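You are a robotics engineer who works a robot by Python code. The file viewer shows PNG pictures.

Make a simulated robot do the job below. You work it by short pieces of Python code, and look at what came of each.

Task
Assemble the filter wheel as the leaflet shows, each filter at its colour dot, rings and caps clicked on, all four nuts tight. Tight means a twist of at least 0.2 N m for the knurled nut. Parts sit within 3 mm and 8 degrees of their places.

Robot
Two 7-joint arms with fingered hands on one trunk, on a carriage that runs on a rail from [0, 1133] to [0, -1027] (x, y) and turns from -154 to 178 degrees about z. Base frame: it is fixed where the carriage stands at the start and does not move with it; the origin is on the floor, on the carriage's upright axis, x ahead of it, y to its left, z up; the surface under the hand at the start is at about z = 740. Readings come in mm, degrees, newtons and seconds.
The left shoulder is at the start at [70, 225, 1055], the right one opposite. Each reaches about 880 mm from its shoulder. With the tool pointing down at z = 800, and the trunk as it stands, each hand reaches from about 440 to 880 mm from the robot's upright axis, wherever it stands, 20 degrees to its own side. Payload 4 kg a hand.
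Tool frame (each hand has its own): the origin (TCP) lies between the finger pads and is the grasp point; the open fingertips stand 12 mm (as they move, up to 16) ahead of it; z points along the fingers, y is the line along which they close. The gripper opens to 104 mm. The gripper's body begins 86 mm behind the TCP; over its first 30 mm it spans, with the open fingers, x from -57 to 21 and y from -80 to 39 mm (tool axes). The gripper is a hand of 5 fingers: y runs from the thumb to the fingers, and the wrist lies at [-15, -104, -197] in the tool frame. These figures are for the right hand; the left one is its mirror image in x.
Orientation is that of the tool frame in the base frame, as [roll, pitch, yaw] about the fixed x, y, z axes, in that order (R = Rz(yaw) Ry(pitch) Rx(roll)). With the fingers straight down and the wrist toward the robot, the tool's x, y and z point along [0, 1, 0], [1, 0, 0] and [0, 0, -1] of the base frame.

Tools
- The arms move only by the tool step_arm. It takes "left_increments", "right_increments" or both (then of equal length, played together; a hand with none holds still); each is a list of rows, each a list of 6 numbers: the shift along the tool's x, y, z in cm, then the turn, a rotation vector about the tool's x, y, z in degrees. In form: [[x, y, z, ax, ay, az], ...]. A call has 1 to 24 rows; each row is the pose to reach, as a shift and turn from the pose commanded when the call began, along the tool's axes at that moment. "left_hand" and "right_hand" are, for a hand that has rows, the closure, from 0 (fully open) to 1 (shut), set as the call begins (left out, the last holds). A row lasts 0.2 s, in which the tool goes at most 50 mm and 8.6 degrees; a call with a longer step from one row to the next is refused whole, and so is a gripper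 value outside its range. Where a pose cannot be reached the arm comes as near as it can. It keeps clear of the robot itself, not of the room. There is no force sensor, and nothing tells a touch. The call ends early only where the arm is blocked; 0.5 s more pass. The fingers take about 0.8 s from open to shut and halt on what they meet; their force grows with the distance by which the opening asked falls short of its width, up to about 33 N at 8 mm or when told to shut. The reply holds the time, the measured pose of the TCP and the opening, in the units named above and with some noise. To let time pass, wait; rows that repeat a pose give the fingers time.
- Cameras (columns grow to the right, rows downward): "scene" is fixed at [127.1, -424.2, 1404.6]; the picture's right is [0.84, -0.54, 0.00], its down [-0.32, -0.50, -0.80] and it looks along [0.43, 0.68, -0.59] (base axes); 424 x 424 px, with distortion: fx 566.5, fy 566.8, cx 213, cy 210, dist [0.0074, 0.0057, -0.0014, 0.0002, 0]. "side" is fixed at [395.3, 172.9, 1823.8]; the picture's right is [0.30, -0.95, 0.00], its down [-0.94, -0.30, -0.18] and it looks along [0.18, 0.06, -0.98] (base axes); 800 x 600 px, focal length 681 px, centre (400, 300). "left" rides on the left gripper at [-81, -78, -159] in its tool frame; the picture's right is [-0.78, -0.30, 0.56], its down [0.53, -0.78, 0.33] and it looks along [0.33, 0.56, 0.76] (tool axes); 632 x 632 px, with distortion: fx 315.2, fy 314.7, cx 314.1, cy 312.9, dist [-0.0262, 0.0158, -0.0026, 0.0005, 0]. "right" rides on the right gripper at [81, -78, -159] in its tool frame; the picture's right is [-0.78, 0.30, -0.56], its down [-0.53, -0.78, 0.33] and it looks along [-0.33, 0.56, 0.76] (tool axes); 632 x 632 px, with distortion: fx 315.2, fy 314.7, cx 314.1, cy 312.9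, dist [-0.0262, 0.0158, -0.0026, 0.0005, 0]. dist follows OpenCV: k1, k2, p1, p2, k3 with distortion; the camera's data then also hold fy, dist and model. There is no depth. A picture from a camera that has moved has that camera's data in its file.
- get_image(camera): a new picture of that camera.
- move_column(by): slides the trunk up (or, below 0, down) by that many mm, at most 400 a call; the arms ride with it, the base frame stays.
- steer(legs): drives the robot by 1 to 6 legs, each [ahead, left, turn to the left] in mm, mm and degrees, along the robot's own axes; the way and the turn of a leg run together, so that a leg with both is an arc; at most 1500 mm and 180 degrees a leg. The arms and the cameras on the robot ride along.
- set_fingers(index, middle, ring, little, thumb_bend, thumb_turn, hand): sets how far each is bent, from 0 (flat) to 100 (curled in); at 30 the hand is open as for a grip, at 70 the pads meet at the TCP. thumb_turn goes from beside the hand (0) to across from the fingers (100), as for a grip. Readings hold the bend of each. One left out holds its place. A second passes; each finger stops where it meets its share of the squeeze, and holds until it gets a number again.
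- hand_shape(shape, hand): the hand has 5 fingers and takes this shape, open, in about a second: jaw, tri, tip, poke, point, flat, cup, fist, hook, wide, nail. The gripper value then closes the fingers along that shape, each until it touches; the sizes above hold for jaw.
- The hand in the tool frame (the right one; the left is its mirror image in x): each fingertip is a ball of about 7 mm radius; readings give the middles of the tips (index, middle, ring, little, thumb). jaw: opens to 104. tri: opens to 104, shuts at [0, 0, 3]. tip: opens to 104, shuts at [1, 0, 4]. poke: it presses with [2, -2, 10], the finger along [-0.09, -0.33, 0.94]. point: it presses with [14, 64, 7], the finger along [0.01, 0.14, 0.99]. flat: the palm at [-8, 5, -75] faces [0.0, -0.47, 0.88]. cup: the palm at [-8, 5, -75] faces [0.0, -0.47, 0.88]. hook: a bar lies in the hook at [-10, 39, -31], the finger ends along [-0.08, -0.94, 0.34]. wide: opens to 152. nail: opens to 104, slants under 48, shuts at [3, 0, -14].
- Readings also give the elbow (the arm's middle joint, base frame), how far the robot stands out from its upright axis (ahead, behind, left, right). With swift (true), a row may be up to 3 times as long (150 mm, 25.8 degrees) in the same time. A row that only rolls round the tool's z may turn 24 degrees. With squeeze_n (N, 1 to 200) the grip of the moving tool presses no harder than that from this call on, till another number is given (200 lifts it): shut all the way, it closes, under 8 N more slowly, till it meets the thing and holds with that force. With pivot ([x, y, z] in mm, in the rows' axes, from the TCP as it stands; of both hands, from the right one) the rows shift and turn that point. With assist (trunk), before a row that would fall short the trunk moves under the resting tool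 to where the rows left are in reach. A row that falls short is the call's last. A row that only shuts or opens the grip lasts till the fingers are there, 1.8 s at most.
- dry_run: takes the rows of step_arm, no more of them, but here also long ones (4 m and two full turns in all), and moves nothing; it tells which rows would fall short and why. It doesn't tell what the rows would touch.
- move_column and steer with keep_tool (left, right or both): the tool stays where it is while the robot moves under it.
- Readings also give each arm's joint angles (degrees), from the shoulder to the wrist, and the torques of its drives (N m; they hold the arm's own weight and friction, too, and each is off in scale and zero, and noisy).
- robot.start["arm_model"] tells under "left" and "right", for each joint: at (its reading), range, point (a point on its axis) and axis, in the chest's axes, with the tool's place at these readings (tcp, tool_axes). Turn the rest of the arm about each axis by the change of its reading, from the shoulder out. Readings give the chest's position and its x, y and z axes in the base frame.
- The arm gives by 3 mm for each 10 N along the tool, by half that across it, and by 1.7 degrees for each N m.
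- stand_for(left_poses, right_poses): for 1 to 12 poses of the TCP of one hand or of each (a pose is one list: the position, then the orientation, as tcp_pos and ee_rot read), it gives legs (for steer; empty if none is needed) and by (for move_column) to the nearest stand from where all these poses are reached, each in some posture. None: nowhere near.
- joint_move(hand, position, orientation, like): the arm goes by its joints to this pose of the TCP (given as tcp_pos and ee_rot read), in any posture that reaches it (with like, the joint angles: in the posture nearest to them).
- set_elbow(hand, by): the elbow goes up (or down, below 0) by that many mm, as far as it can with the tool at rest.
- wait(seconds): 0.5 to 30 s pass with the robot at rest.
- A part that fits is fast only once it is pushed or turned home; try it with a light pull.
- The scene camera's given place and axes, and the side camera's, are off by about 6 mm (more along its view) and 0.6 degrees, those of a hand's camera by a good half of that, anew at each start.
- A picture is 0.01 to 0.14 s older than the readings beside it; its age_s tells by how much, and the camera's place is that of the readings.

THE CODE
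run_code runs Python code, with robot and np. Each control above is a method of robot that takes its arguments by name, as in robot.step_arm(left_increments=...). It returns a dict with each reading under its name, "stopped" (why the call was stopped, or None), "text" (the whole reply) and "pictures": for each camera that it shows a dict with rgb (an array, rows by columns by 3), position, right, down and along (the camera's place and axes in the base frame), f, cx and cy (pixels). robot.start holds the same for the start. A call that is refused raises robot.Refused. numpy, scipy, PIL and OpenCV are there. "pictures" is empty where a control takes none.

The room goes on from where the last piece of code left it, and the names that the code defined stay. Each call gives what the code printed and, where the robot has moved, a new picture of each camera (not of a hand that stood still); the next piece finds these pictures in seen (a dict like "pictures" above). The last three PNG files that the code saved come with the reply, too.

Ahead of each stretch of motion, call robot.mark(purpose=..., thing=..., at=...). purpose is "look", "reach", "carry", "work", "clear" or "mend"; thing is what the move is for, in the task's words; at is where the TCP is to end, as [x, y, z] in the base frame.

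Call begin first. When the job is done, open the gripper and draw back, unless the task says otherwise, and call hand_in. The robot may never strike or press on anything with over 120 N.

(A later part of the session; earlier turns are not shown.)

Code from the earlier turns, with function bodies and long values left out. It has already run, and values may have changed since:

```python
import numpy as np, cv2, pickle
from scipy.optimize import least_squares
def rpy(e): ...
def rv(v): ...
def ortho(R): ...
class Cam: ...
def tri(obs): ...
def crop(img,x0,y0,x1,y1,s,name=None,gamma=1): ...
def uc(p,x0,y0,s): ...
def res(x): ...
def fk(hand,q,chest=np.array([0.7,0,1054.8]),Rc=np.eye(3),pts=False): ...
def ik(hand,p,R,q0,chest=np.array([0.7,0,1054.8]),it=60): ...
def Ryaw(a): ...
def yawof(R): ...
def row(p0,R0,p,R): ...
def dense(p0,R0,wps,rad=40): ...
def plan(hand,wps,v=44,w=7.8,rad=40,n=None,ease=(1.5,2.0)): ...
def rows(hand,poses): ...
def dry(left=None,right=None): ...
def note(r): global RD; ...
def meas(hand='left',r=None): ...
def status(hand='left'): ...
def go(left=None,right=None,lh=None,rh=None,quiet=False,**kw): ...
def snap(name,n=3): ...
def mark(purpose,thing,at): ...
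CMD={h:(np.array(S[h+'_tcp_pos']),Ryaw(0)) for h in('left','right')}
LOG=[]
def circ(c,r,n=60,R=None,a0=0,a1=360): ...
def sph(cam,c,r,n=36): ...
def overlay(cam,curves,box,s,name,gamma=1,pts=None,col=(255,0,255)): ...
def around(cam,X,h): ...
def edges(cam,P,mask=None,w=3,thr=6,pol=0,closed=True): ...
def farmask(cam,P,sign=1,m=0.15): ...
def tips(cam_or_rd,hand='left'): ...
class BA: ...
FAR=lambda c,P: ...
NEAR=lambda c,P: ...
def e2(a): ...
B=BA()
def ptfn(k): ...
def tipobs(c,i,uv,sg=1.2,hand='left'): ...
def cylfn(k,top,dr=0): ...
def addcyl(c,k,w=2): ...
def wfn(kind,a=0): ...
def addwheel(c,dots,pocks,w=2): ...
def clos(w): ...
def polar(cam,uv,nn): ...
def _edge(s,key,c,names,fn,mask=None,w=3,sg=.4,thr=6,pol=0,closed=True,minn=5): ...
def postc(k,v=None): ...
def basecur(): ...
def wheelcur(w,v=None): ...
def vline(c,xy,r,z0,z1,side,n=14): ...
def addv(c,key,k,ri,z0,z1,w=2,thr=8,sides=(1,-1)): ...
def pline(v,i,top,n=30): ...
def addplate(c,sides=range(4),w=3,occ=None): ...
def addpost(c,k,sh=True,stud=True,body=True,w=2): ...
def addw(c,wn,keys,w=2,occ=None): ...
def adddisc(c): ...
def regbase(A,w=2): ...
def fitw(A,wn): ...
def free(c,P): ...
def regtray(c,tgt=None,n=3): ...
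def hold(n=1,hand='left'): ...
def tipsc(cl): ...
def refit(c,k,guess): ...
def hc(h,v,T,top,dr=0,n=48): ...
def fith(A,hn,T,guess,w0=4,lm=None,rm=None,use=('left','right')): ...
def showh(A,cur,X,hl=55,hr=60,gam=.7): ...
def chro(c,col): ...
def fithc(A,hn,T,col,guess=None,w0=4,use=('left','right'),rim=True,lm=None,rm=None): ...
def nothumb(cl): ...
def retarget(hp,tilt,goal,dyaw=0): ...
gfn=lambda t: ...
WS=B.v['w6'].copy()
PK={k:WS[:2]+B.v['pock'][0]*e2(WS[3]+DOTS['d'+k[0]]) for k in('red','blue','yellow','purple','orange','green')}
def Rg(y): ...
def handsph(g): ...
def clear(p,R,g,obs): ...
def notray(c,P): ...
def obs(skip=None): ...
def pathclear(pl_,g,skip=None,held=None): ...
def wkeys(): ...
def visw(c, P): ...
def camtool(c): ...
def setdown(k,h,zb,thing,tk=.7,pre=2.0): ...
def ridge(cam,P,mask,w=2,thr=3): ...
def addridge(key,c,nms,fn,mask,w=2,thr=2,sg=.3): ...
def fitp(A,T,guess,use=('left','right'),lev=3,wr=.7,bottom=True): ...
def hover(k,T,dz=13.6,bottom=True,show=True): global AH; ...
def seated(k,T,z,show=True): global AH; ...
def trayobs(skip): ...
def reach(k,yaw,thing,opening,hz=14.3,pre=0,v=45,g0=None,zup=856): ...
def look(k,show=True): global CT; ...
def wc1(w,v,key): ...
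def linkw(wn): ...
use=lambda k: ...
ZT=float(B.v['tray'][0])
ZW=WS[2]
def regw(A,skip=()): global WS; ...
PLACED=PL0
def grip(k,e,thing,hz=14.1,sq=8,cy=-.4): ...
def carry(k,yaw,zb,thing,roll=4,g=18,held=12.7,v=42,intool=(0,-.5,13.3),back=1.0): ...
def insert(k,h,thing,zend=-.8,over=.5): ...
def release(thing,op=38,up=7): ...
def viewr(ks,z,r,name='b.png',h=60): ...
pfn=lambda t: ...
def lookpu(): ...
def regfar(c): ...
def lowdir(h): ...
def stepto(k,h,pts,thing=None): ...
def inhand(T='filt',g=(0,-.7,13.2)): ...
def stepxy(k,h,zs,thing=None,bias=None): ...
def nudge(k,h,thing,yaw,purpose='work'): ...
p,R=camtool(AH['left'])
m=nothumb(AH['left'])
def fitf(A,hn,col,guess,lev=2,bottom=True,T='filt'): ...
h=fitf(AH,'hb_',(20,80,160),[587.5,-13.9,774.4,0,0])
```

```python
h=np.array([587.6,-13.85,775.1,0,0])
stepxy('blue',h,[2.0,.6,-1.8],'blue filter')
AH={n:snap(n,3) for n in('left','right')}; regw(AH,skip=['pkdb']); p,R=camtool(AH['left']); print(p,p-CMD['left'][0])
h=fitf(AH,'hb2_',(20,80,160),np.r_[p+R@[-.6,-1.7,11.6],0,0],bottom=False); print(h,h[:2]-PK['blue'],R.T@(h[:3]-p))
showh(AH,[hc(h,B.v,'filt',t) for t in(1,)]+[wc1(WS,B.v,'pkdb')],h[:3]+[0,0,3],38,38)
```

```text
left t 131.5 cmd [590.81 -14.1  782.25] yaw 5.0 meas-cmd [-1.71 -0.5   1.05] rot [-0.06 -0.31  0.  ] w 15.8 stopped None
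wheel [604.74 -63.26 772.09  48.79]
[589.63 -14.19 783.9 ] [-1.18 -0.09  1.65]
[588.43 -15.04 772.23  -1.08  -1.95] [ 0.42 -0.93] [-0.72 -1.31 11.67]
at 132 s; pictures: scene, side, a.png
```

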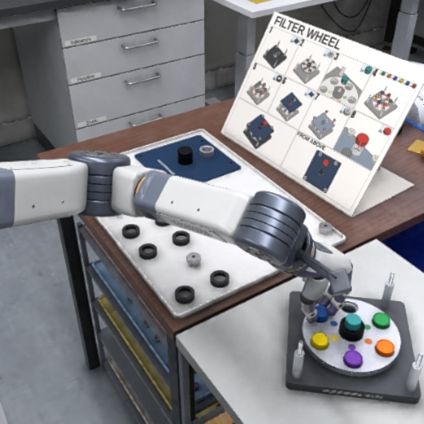

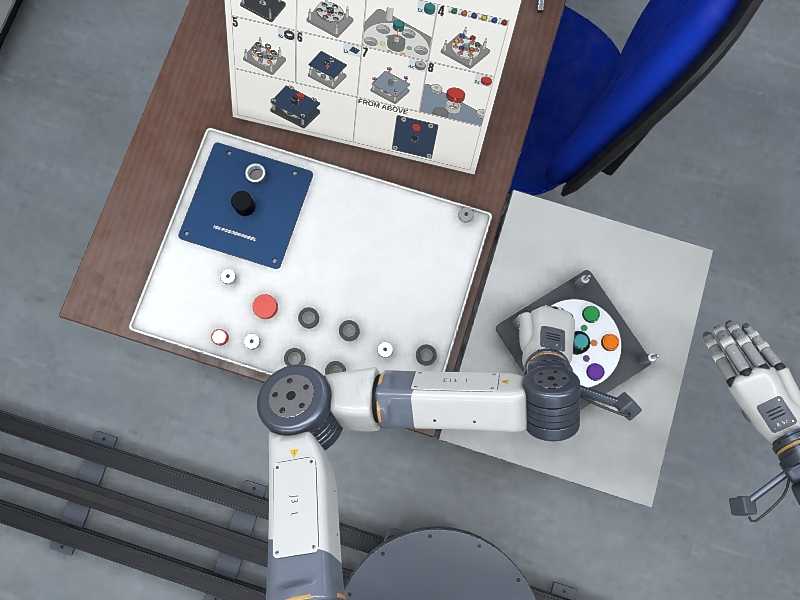

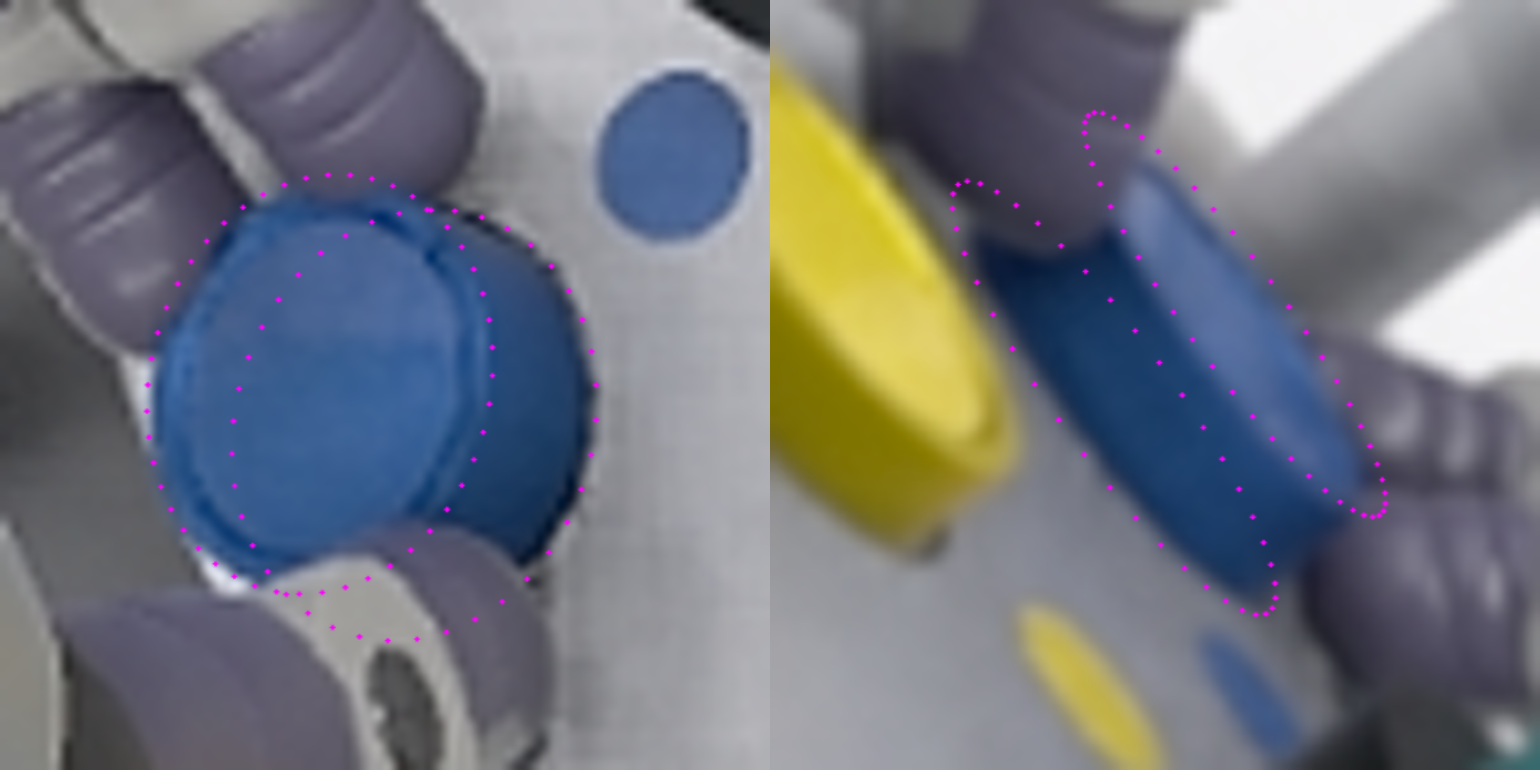

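```python
release('blue filter',38,8)
AH={n:snap(n,3) for n in('left','right')}; regw(AH,skip=['pkdb']); p,R=camtool(AH['left'])
h=fitf(AH,'hb3_',(20,80,160),np.r_[PK['blue'],769,0,0],bottom=False,lev=4); print(h,h[:2]-PK['blue'])
showh(AH,[circ(np.r_[PK['blue'],780.2],12.5)]+[wc1(WS,B.v,'pkdb')],h[:3]+[0,0,3],38,38)
```

```text
left t 132.6 cmd [590.81 -14.1  790.25] yaw 5.0 meas-cmd [-1.31 -0.3  -0.55] rot [ 0.1   0.11 -0.2 ] w 38.7 stopped None
wheel [604.59 -63.27 772.07  48.45]
[587.94 -15.28 769.53  -2.3   -0.3 ] [-0.22 -1.26]
at 133 s; pictures: scene, left, side, a.png
```

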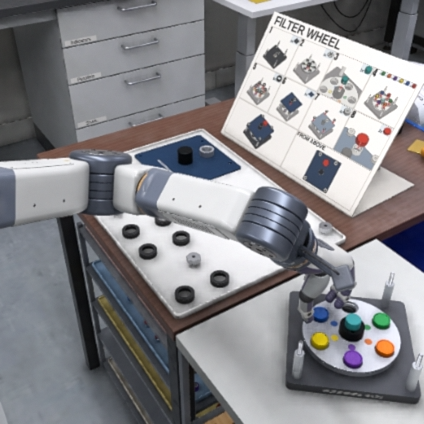

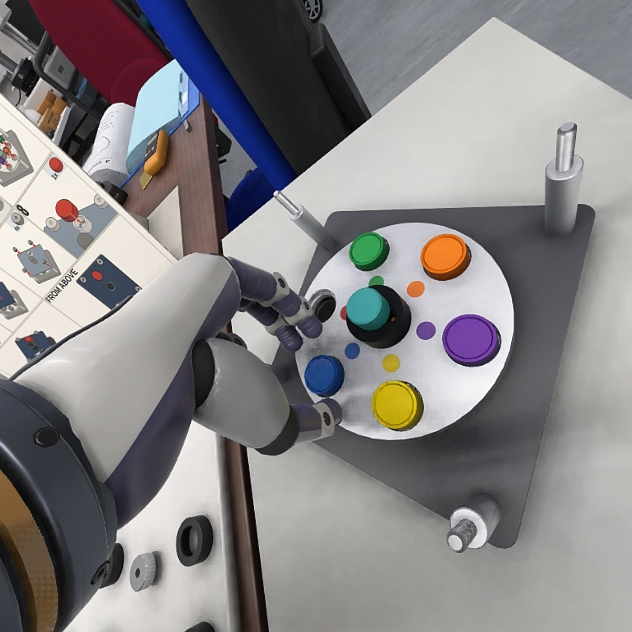

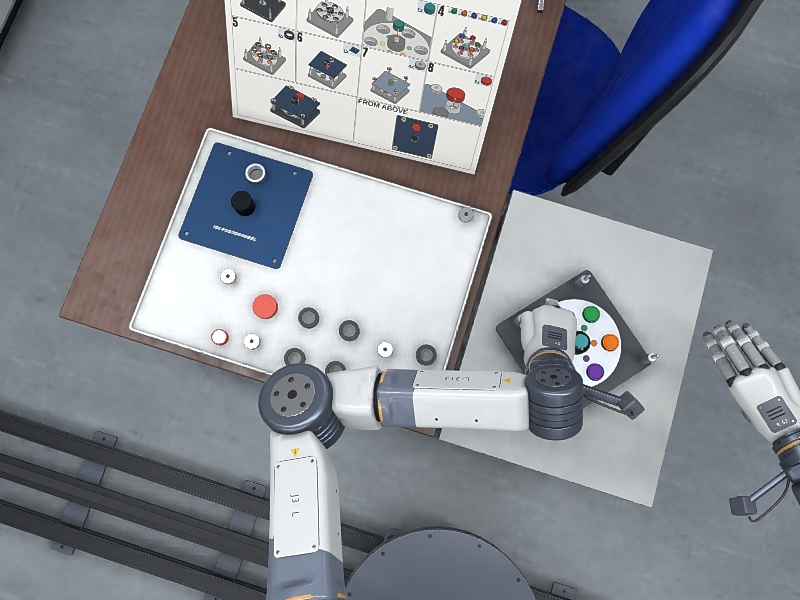

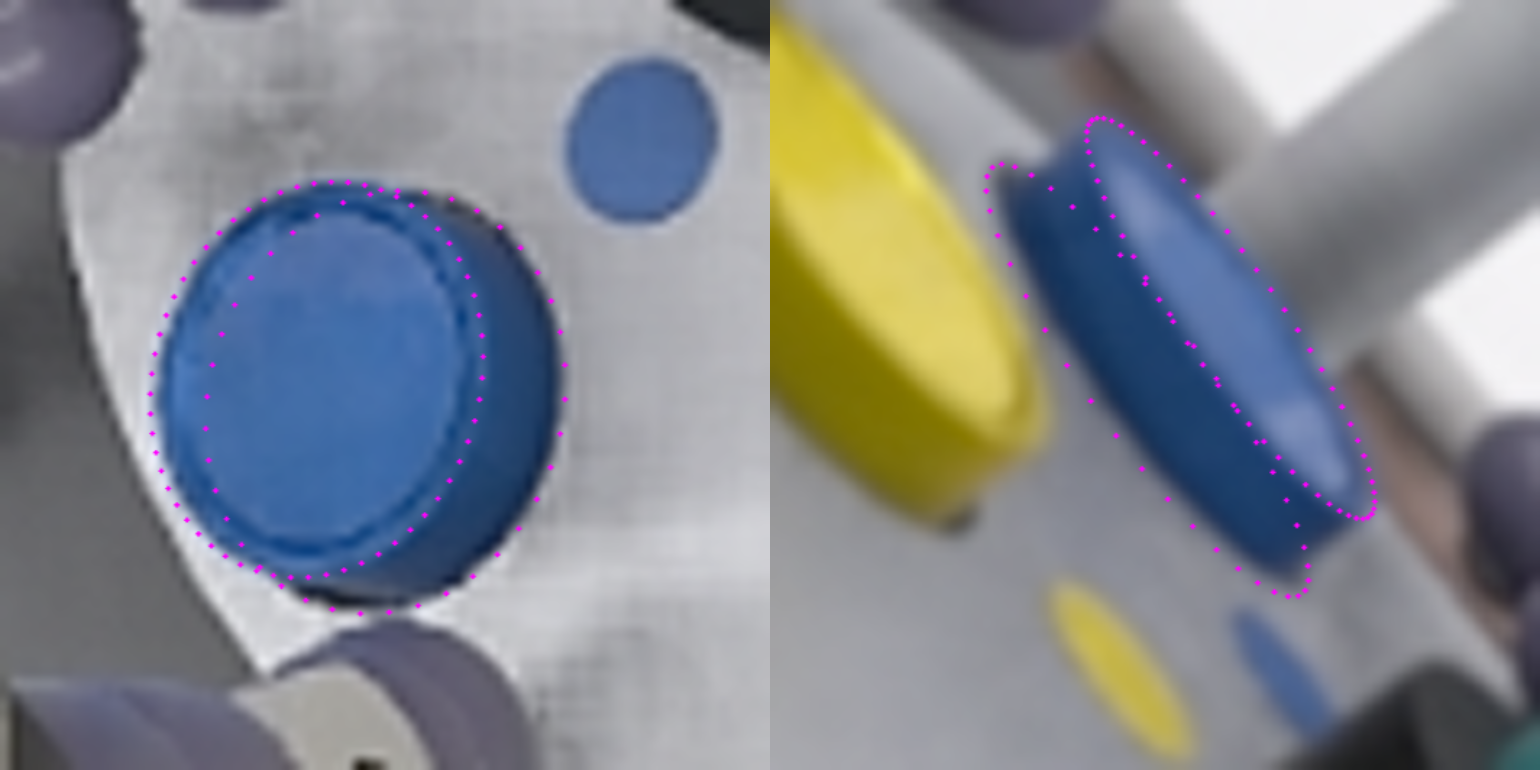

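```python
PLACED['blue']=(12.7,780.2)
for y in range(-90,91,10): print(y,clear(np.r_[B.v['red'],ZT+14],Ryaw(y),27,trayobs('red')),clear(np.r_[PK['red'],ZW+11],Ryaw(y),27,obs('red')))
```

```text
-90 (np.float64(3.7), 'nB') (np.float64(1.0), 'hub')
-80 (np.float64(5.9), 'nB') (np.float64(3.7), 'green')
-70 (np.float64(3.7), 'nB') (np.float64(-0.4), 'p1s')
-60 (np.float64(3.5), 'nB') (np.float64(-1.5), 'p1s')
-50 (np.float64(3.7), 'rim') (np.float64(2.4), 'p1s')
-40 (np.float64(0.7), 'rim') (np.float64(4.9), 'green')
-30 (np.float64(-1.5), 'rim') (np.float64(2.8), 'p2')
-20 (np.float64(-2.8), 'rim') (np.float64(2.0), 'blue')
-10 (np.float64(-3.2), 'rim') (np.float64(1.4), 'blue')
0 (np.float64(-3.3), 'rim') (np.float64(2.6), 'blue')
10 (np.float64(-3.2), 'rim') (np.float64(5.6), 'blue')
20 (np.float64(-2.7), 'rim') (np.float64(0.8), 'hub')
30 (np.float64(-1.5), 'rim') (np.float64(-3.8), 'hub')
40 (np.float64(0.7), 'rim') (np.float64(-6.8), 'hub')
50 (np.float64(3.7), 'rim') (np.float64(-7.6), 'hub')
60 (np.float64(7.5), 'rim') (np.float64(-5.9), 'hub')
70 (np.float64(9.9), 'nB') (np.float64(-2.3), 'hub')
80 (np.float64(5.6), 'nB') (np.float64(2.5), 'hub')
90 (np.float64(2.7), 'nB') (np.float64(4.5), 'green')
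at 133 s; pictures: none, as the robot has not moved
```

```python
e=reach('red',58,'red filter',40,hz=14.2)
```

```text
tray clearance (np.float64(6.3), 'rim')
17 
left t 136.4 cmd [448.78 474.14 758.53] yaw 58.0 meas-cmd [-0.28 -1.84  0.57] rot [-0.19 -0.12 -0.1 ] w 39.5 stopped None
true-cmd [-0.08 -0.09 -0.88] part in tool [ 1.44 -1.01 13.11] [[-7.9, 27.4, 4.5], [9.5, 26.8, 4.2]] [0.7, -27.8, 3.2]
at 136 s; pictures: scene, left, side, a.png
```

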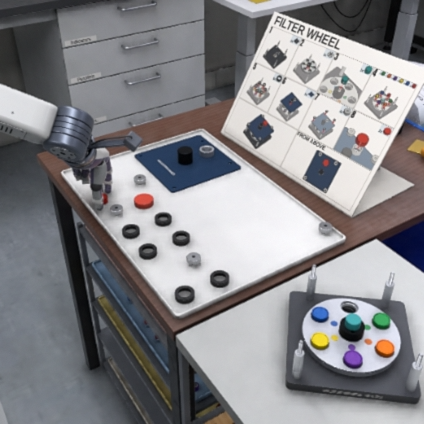

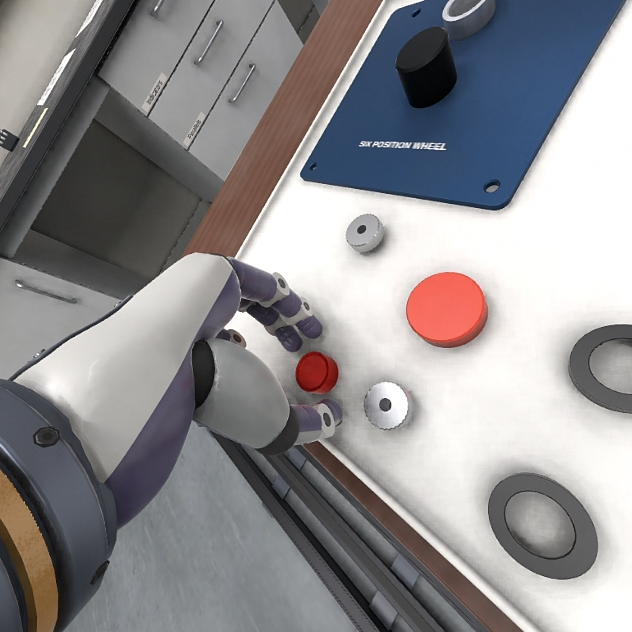

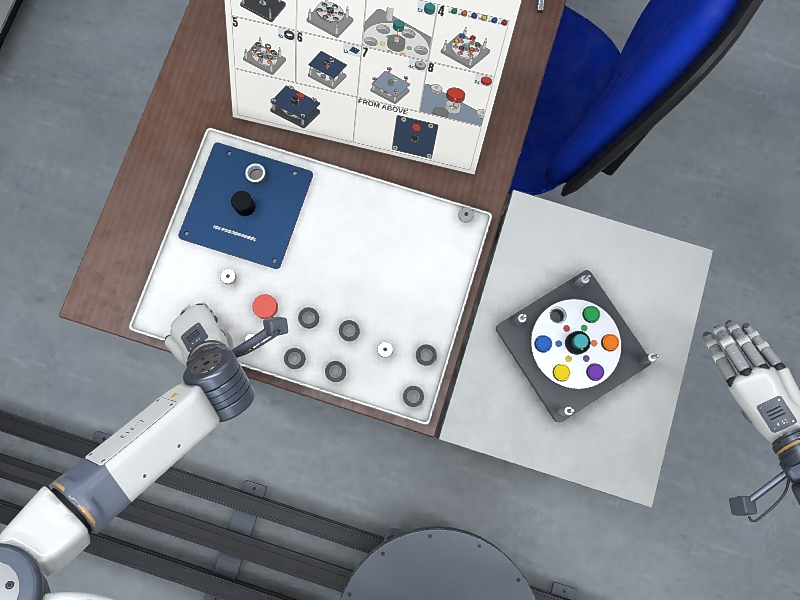

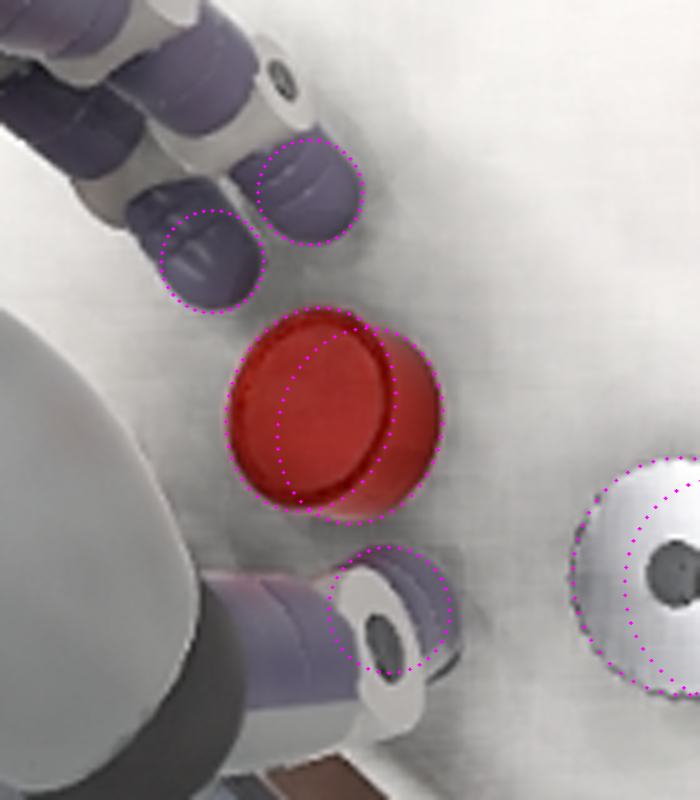

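```python
CRED=CT
grip('red',e,'red filter',hz=13.9,sq=8)
it=inhand()
```

```text
corr [-1.54  0.25  0.79]
left t 137.3 cmd [447.24 474.38 759.32] yaw 58.0 meas-cmd [-0.74 -0.18  0.38] rot [-0.05 -0.08 -0.1 ] w 17.0 stopped None
[[-8.7, 14.8, 4.9], [9.5, 14.5, 4.7]] [-0.5, -21.5, 3.2]
height over tray 13.97 old place in tool [-0.56 -0.16 13.97]
in hand [-1.19 -1.84 12.45] tilt [3.49 0.87]
at 137 s; pictures: scene, left, side, a.png
```

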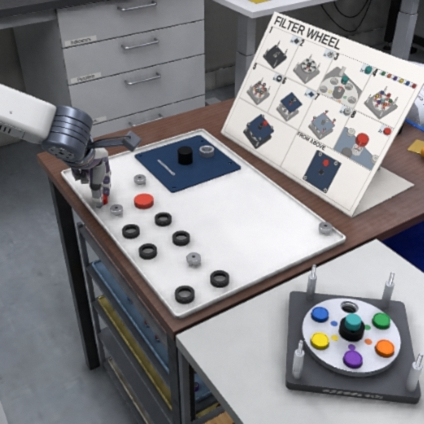

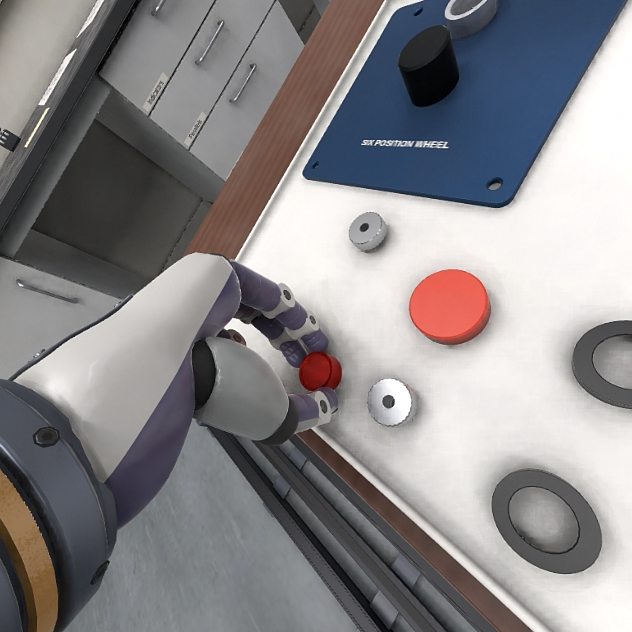

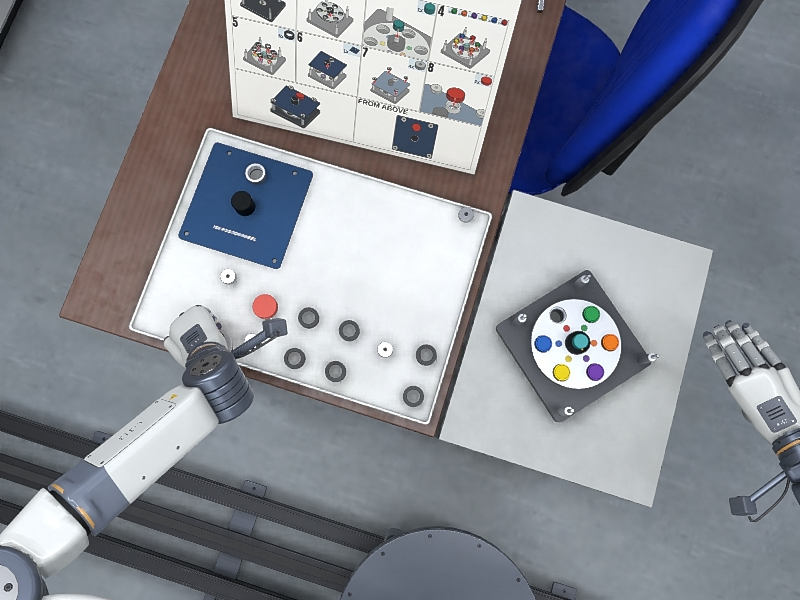

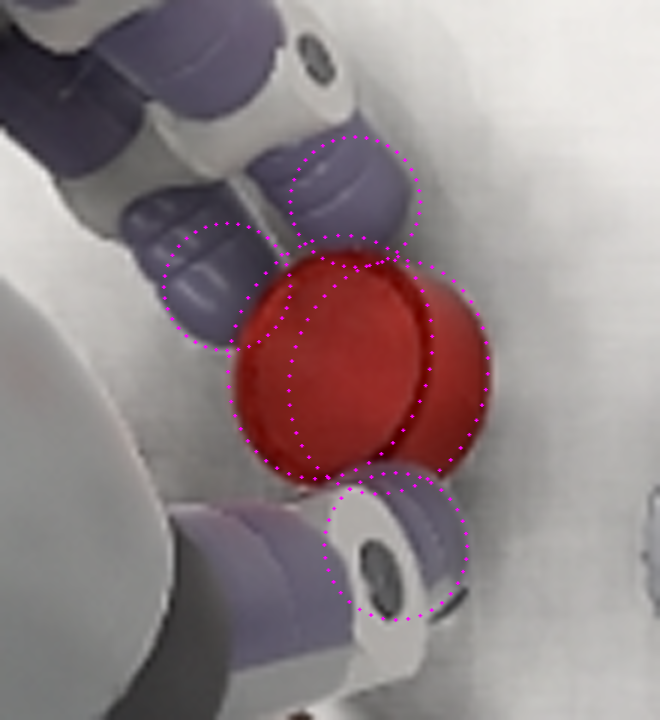

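```python
carry('red',9,ZW+3.5,'red filter',roll=-.01,intool=(-.5,-1.2,13),back=0,v=38)
AH={n:snap(n,3) for n in('left','right')}; regw(AH,skip=['pkdr']); p,R=camtool(AH['left']); print(p,p-CMD['left'][0])
h=fitf({'left':AH['left']},'hr_',(180,40,40),np.r_[p+R@[-.6,-1.2,13],0,0],lev=1.5); print(h,B.sd['hr_'],h[:2]-PK['red'],R.T@(h[:3]-p))
showh(AH,[hc(h,B.v,'filt',t) for t in(0,1)]+[wc1(WS,B.v,'pkdr')],h[:3]+[0,0,3],38,38)
```

```text
20 (np.float64(11.6), 'hub') 
left t 141.8 cmd [641.63 -23.43 787.77] yaw 9.0 meas-cmd [-0.23 -0.17  0.13] rot [0.11 0.02 0.  ] w 16.4 stopped None
wheel [604.66 -63.31 772.08  48.57]
[642.   -23.38 786.29] [ 0.37  0.05 -1.49]
[641.06 -24.64 774.05   3.66  -2.93] [0.36 0.47 0.69 0.72 0.9 ] [ 2.06 -0.26] [-1.09 -1.15 12.23]
at 142 s; pictures: scene, left, side, a.png
```

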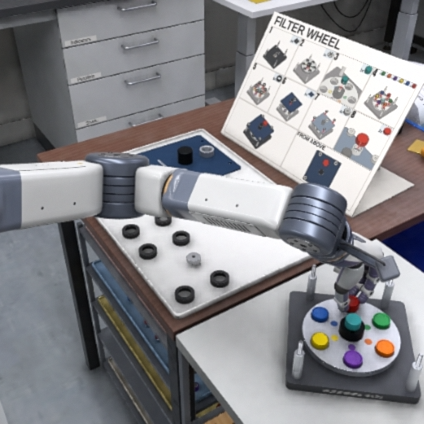

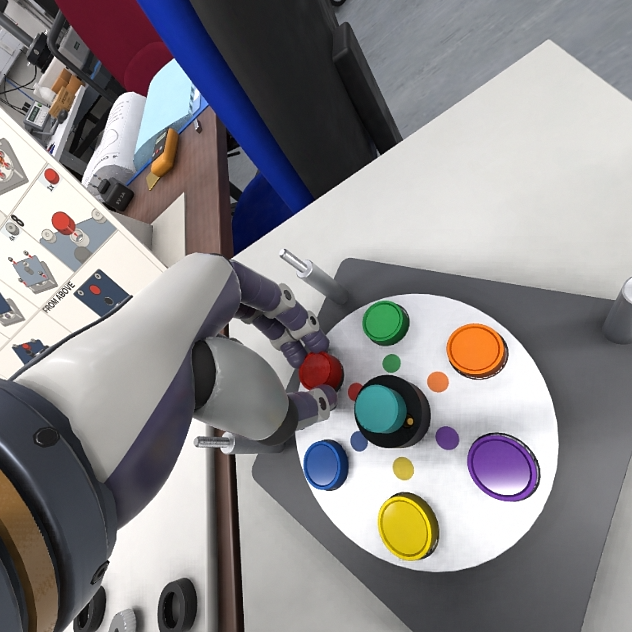

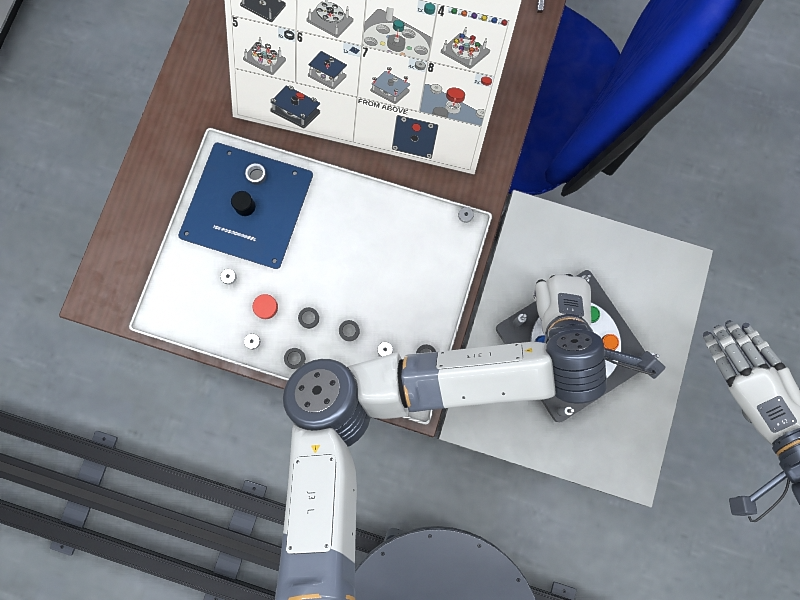

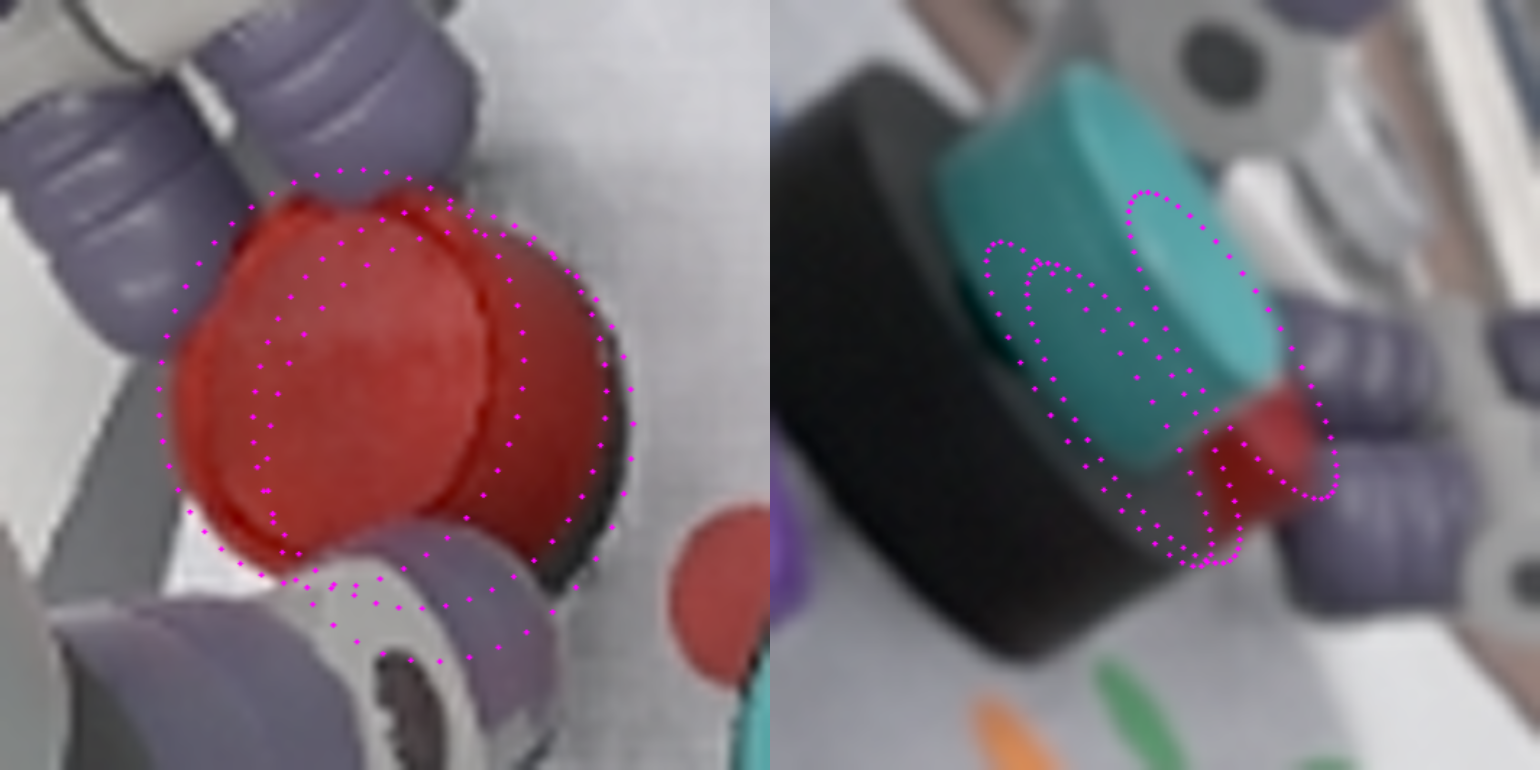

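```python
h=np.array([641.0,-24.55,773.3,0,0])
stepxy('red',h,[1.2,.6,-1.5],'red filter',bias=(-.4,-.65))
AH={n:snap(n,3) for n in('left','right')}; regw(AH,skip=['pkdr']); p,R=camtool(AH['left']); print(p,p-CMD['left'][0])
h=fitf({'left':AH['left']},'hr2_',(180,40,40),np.r_[p+R@[-.6,-1.0,13],0,0],lev=1.5,bottom=False); print(h,h[:2]-PK['red'],R.T@(h[:3]-p))
showh(AH,[hc(h,B.v,'filt',t) for t in(1,)]+[wc1(WS,B.v,'pkdr')],h[:3]+[0,0,3],38,38)
```

```text
left t 142.7 cmd [639.23 -23.92 785.05] yaw 9.0 meas-cmd [-2.13  1.72 -0.65] rot [ 0.12 -0.08 -0.  ] w 16.4 stopped None
wheel [604.67 -63.3  772.07  48.55]
[638.76 -23.15 784.99] [-0.48  0.77 -0.06]
[637.8  -24.82 773.18   2.1   -2.44] [-1.23 -0.43] [-1.47 -1.25 11.81]
at 143 s; pictures: scene, left, side, a.png
```

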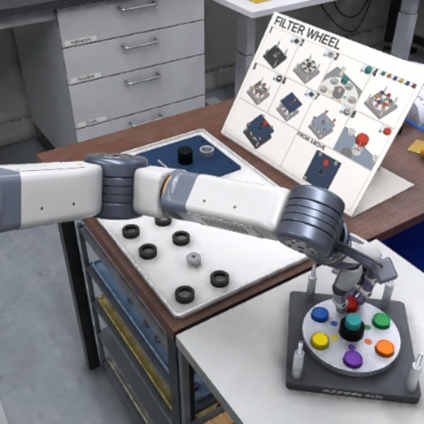

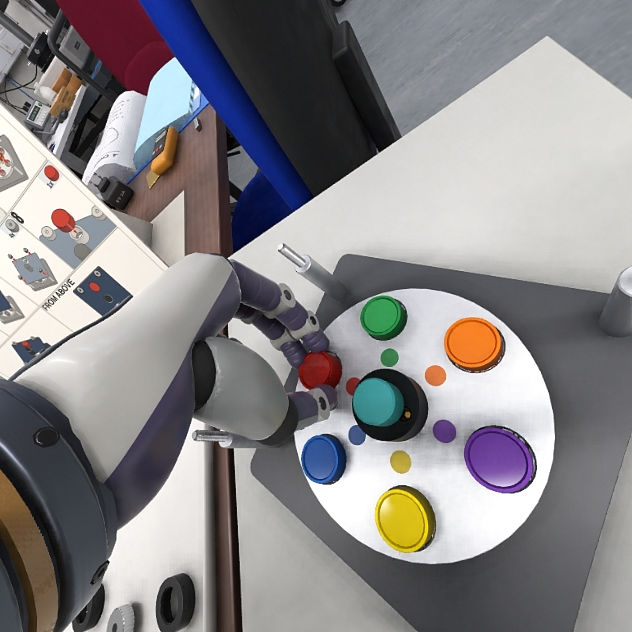

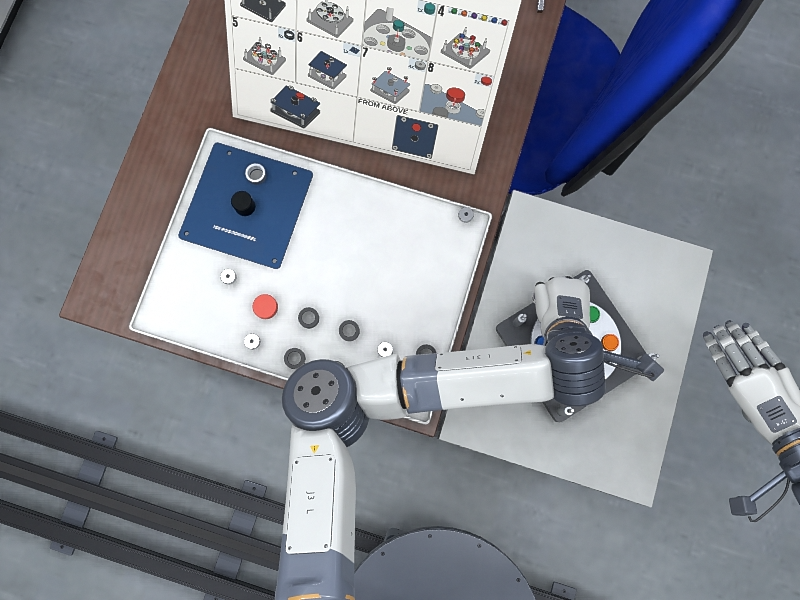

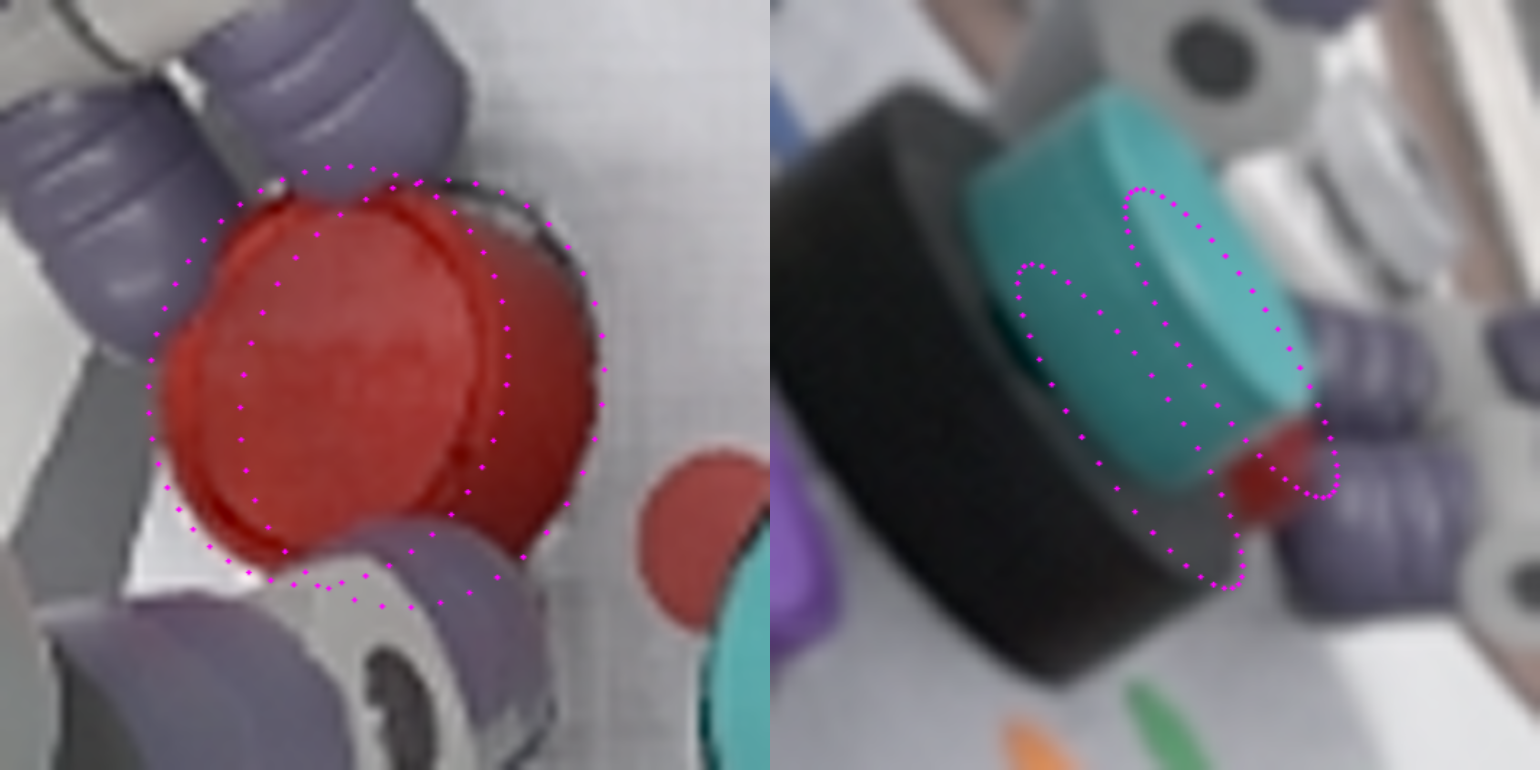

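```python
def onplane(c,uv,z):
    f=lambda x:c.proj(np.r_[x,z])-uv
    return least_squares(f,c.p[:2]+c.R[:2,2]*150).x
c=B.setc(AH['left']); ch=chro(c,(180,40,40))
P=circ(np.r_[PK['red']+[-1,-.3],ZW],12.6,72); m=nothumb(c)
i,uv,nn=edges(ch,P,farmask(c,P,-1,0.0)&m(c,P),3,3,-1)
Q=np.array([onplane(c,u,ZW) for u in uv])-PK['red']
for q in Q[np.argsort(np.arctan2(Q[:,1],Q[:,0]))]: print('%.0f %.2f'%(np.degrees(np.arctan2(q[1],q[0])),np.linalg.norm(q)),end=' | ')
print(B.v['pock'])
r=least_squares(lambda x:np.linalg.norm(Q-x,axis=1)-12.6,[0,0],loss='soft_l1',f_scale=.2); print(r.x)
overlay(c,[circ(np.r_[PK['red']+r.x,ZW],12.6)],around(c,np.r_[PK['red'],776],32),12,'a.png',.7,pts=uv)
```

```text
-156 13.56 | -151 13.46 | -146 13.46 | -142 13.52 | -137 13.49 | -132 13.40 | -128 13.32 | -123 13.28 | -118 13.30 | -114 13.31 | -109 13.15 | -104 13.03 | -99 12.88 | -94 12.74 | -89 12.64 | -85 12.53 | -80 12.43 | -75 12.29 | -70 12.13 | -65 11.94 | -60 11.76 | -55 11.61 | -49 11.43 | [51.91 13.74]
[-1.24 -0.05]
at 143 s; pictures: a.png
```

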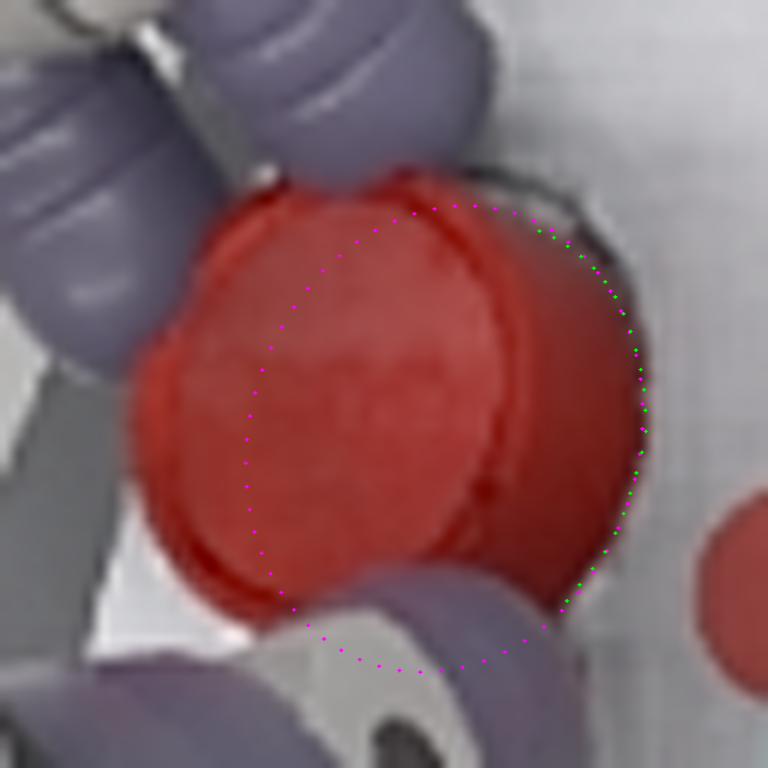

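```python
p0,R0=CMD['left']; mark('carry','red filter',p0+[1.15,-.3,-1])
go([(p0+[1.15,-.3,0],R0),(p0+[1.15,-.3,-1.0],R0)])
AH={'left':snap('left',3)}; regw(AH,skip=['pkdr']); p,R=camtool(AH['left']); print(p,p-CMD['left'][0]); c=B.setc(AH['left'])
overlay(c,[wc1(WS,B.v,'pkdr')],around(c,np.r_[PK['red'],776],32),12,'a.png',.7)
```

```text
left t 143.4 cmd [640.38 -24.22 784.05] yaw 9.0 meas-cmd [-0.18  0.12  0.05] rot [ 0.12 -0.08 -0.  ] w 16.4 stopped None
wheel [604.55 -63.46 772.08  48.5 ]
[639.7  -23.71 784.15] [-0.69  0.51  0.1 ]
at 143 s; pictures: scene, side, a.png
```

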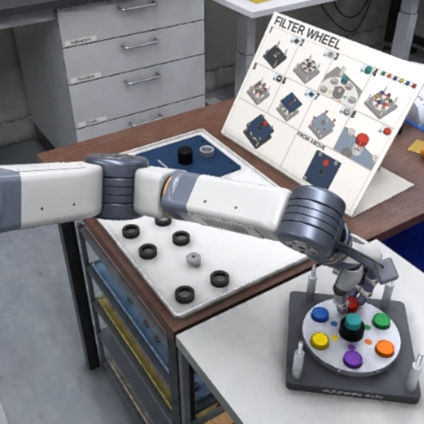

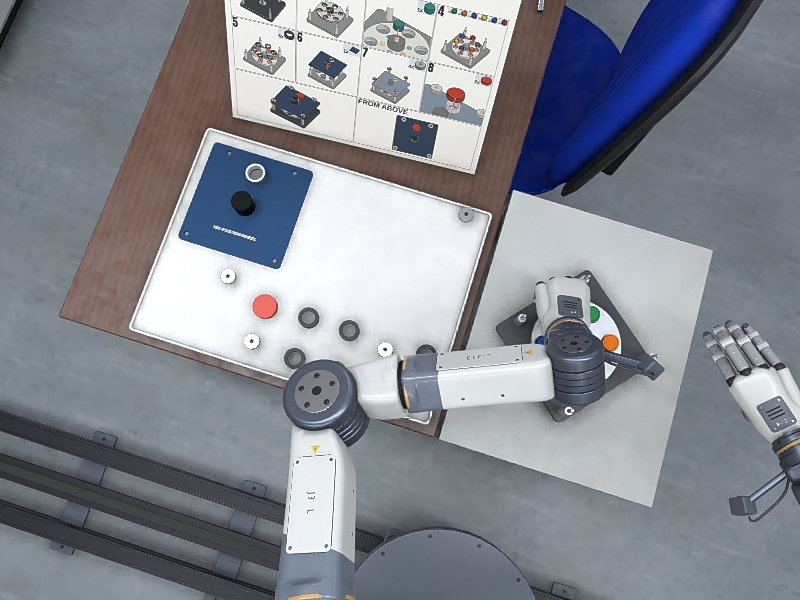

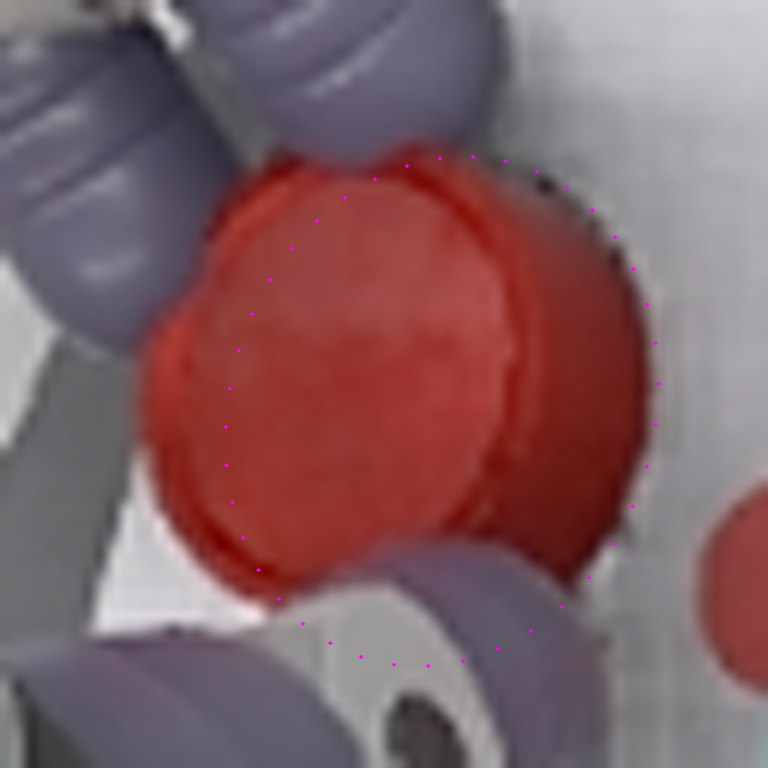

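```python
release('red filter',37,8)
AH={n:snap(n,3) for n in('left','right')}; regw(AH,skip=['pkdr']); p,R=camtool(AH['left'])
h=fitf({'left':AH['left']},'hr3_',(180,40,40),np.r_[PK['red'],769,0,0],bottom=False,lev=4); print(h,h[:2]-PK['red'])
showh(AH,[circ(np.r_[PK['red'],780.2],12.5)]+[wc1(WS,B.v,'pkdr')],h[:3]+[0,0,3],38,38)
```

```text
left t 144.5 cmd [640.38 -24.22 792.05] yaw 9.0 meas-cmd [-1.28 -0.48 -0.65] rot [ 0.11  0.02 -0.1 ] w 38.0 stopped None
wheel [604.54 -63.48 772.08  48.46]
[639.51 -26.36 770.72  -9.86  -8.81] [ 0.55 -1.74]
at 145 s; pictures: scene, left, side, a.png
```

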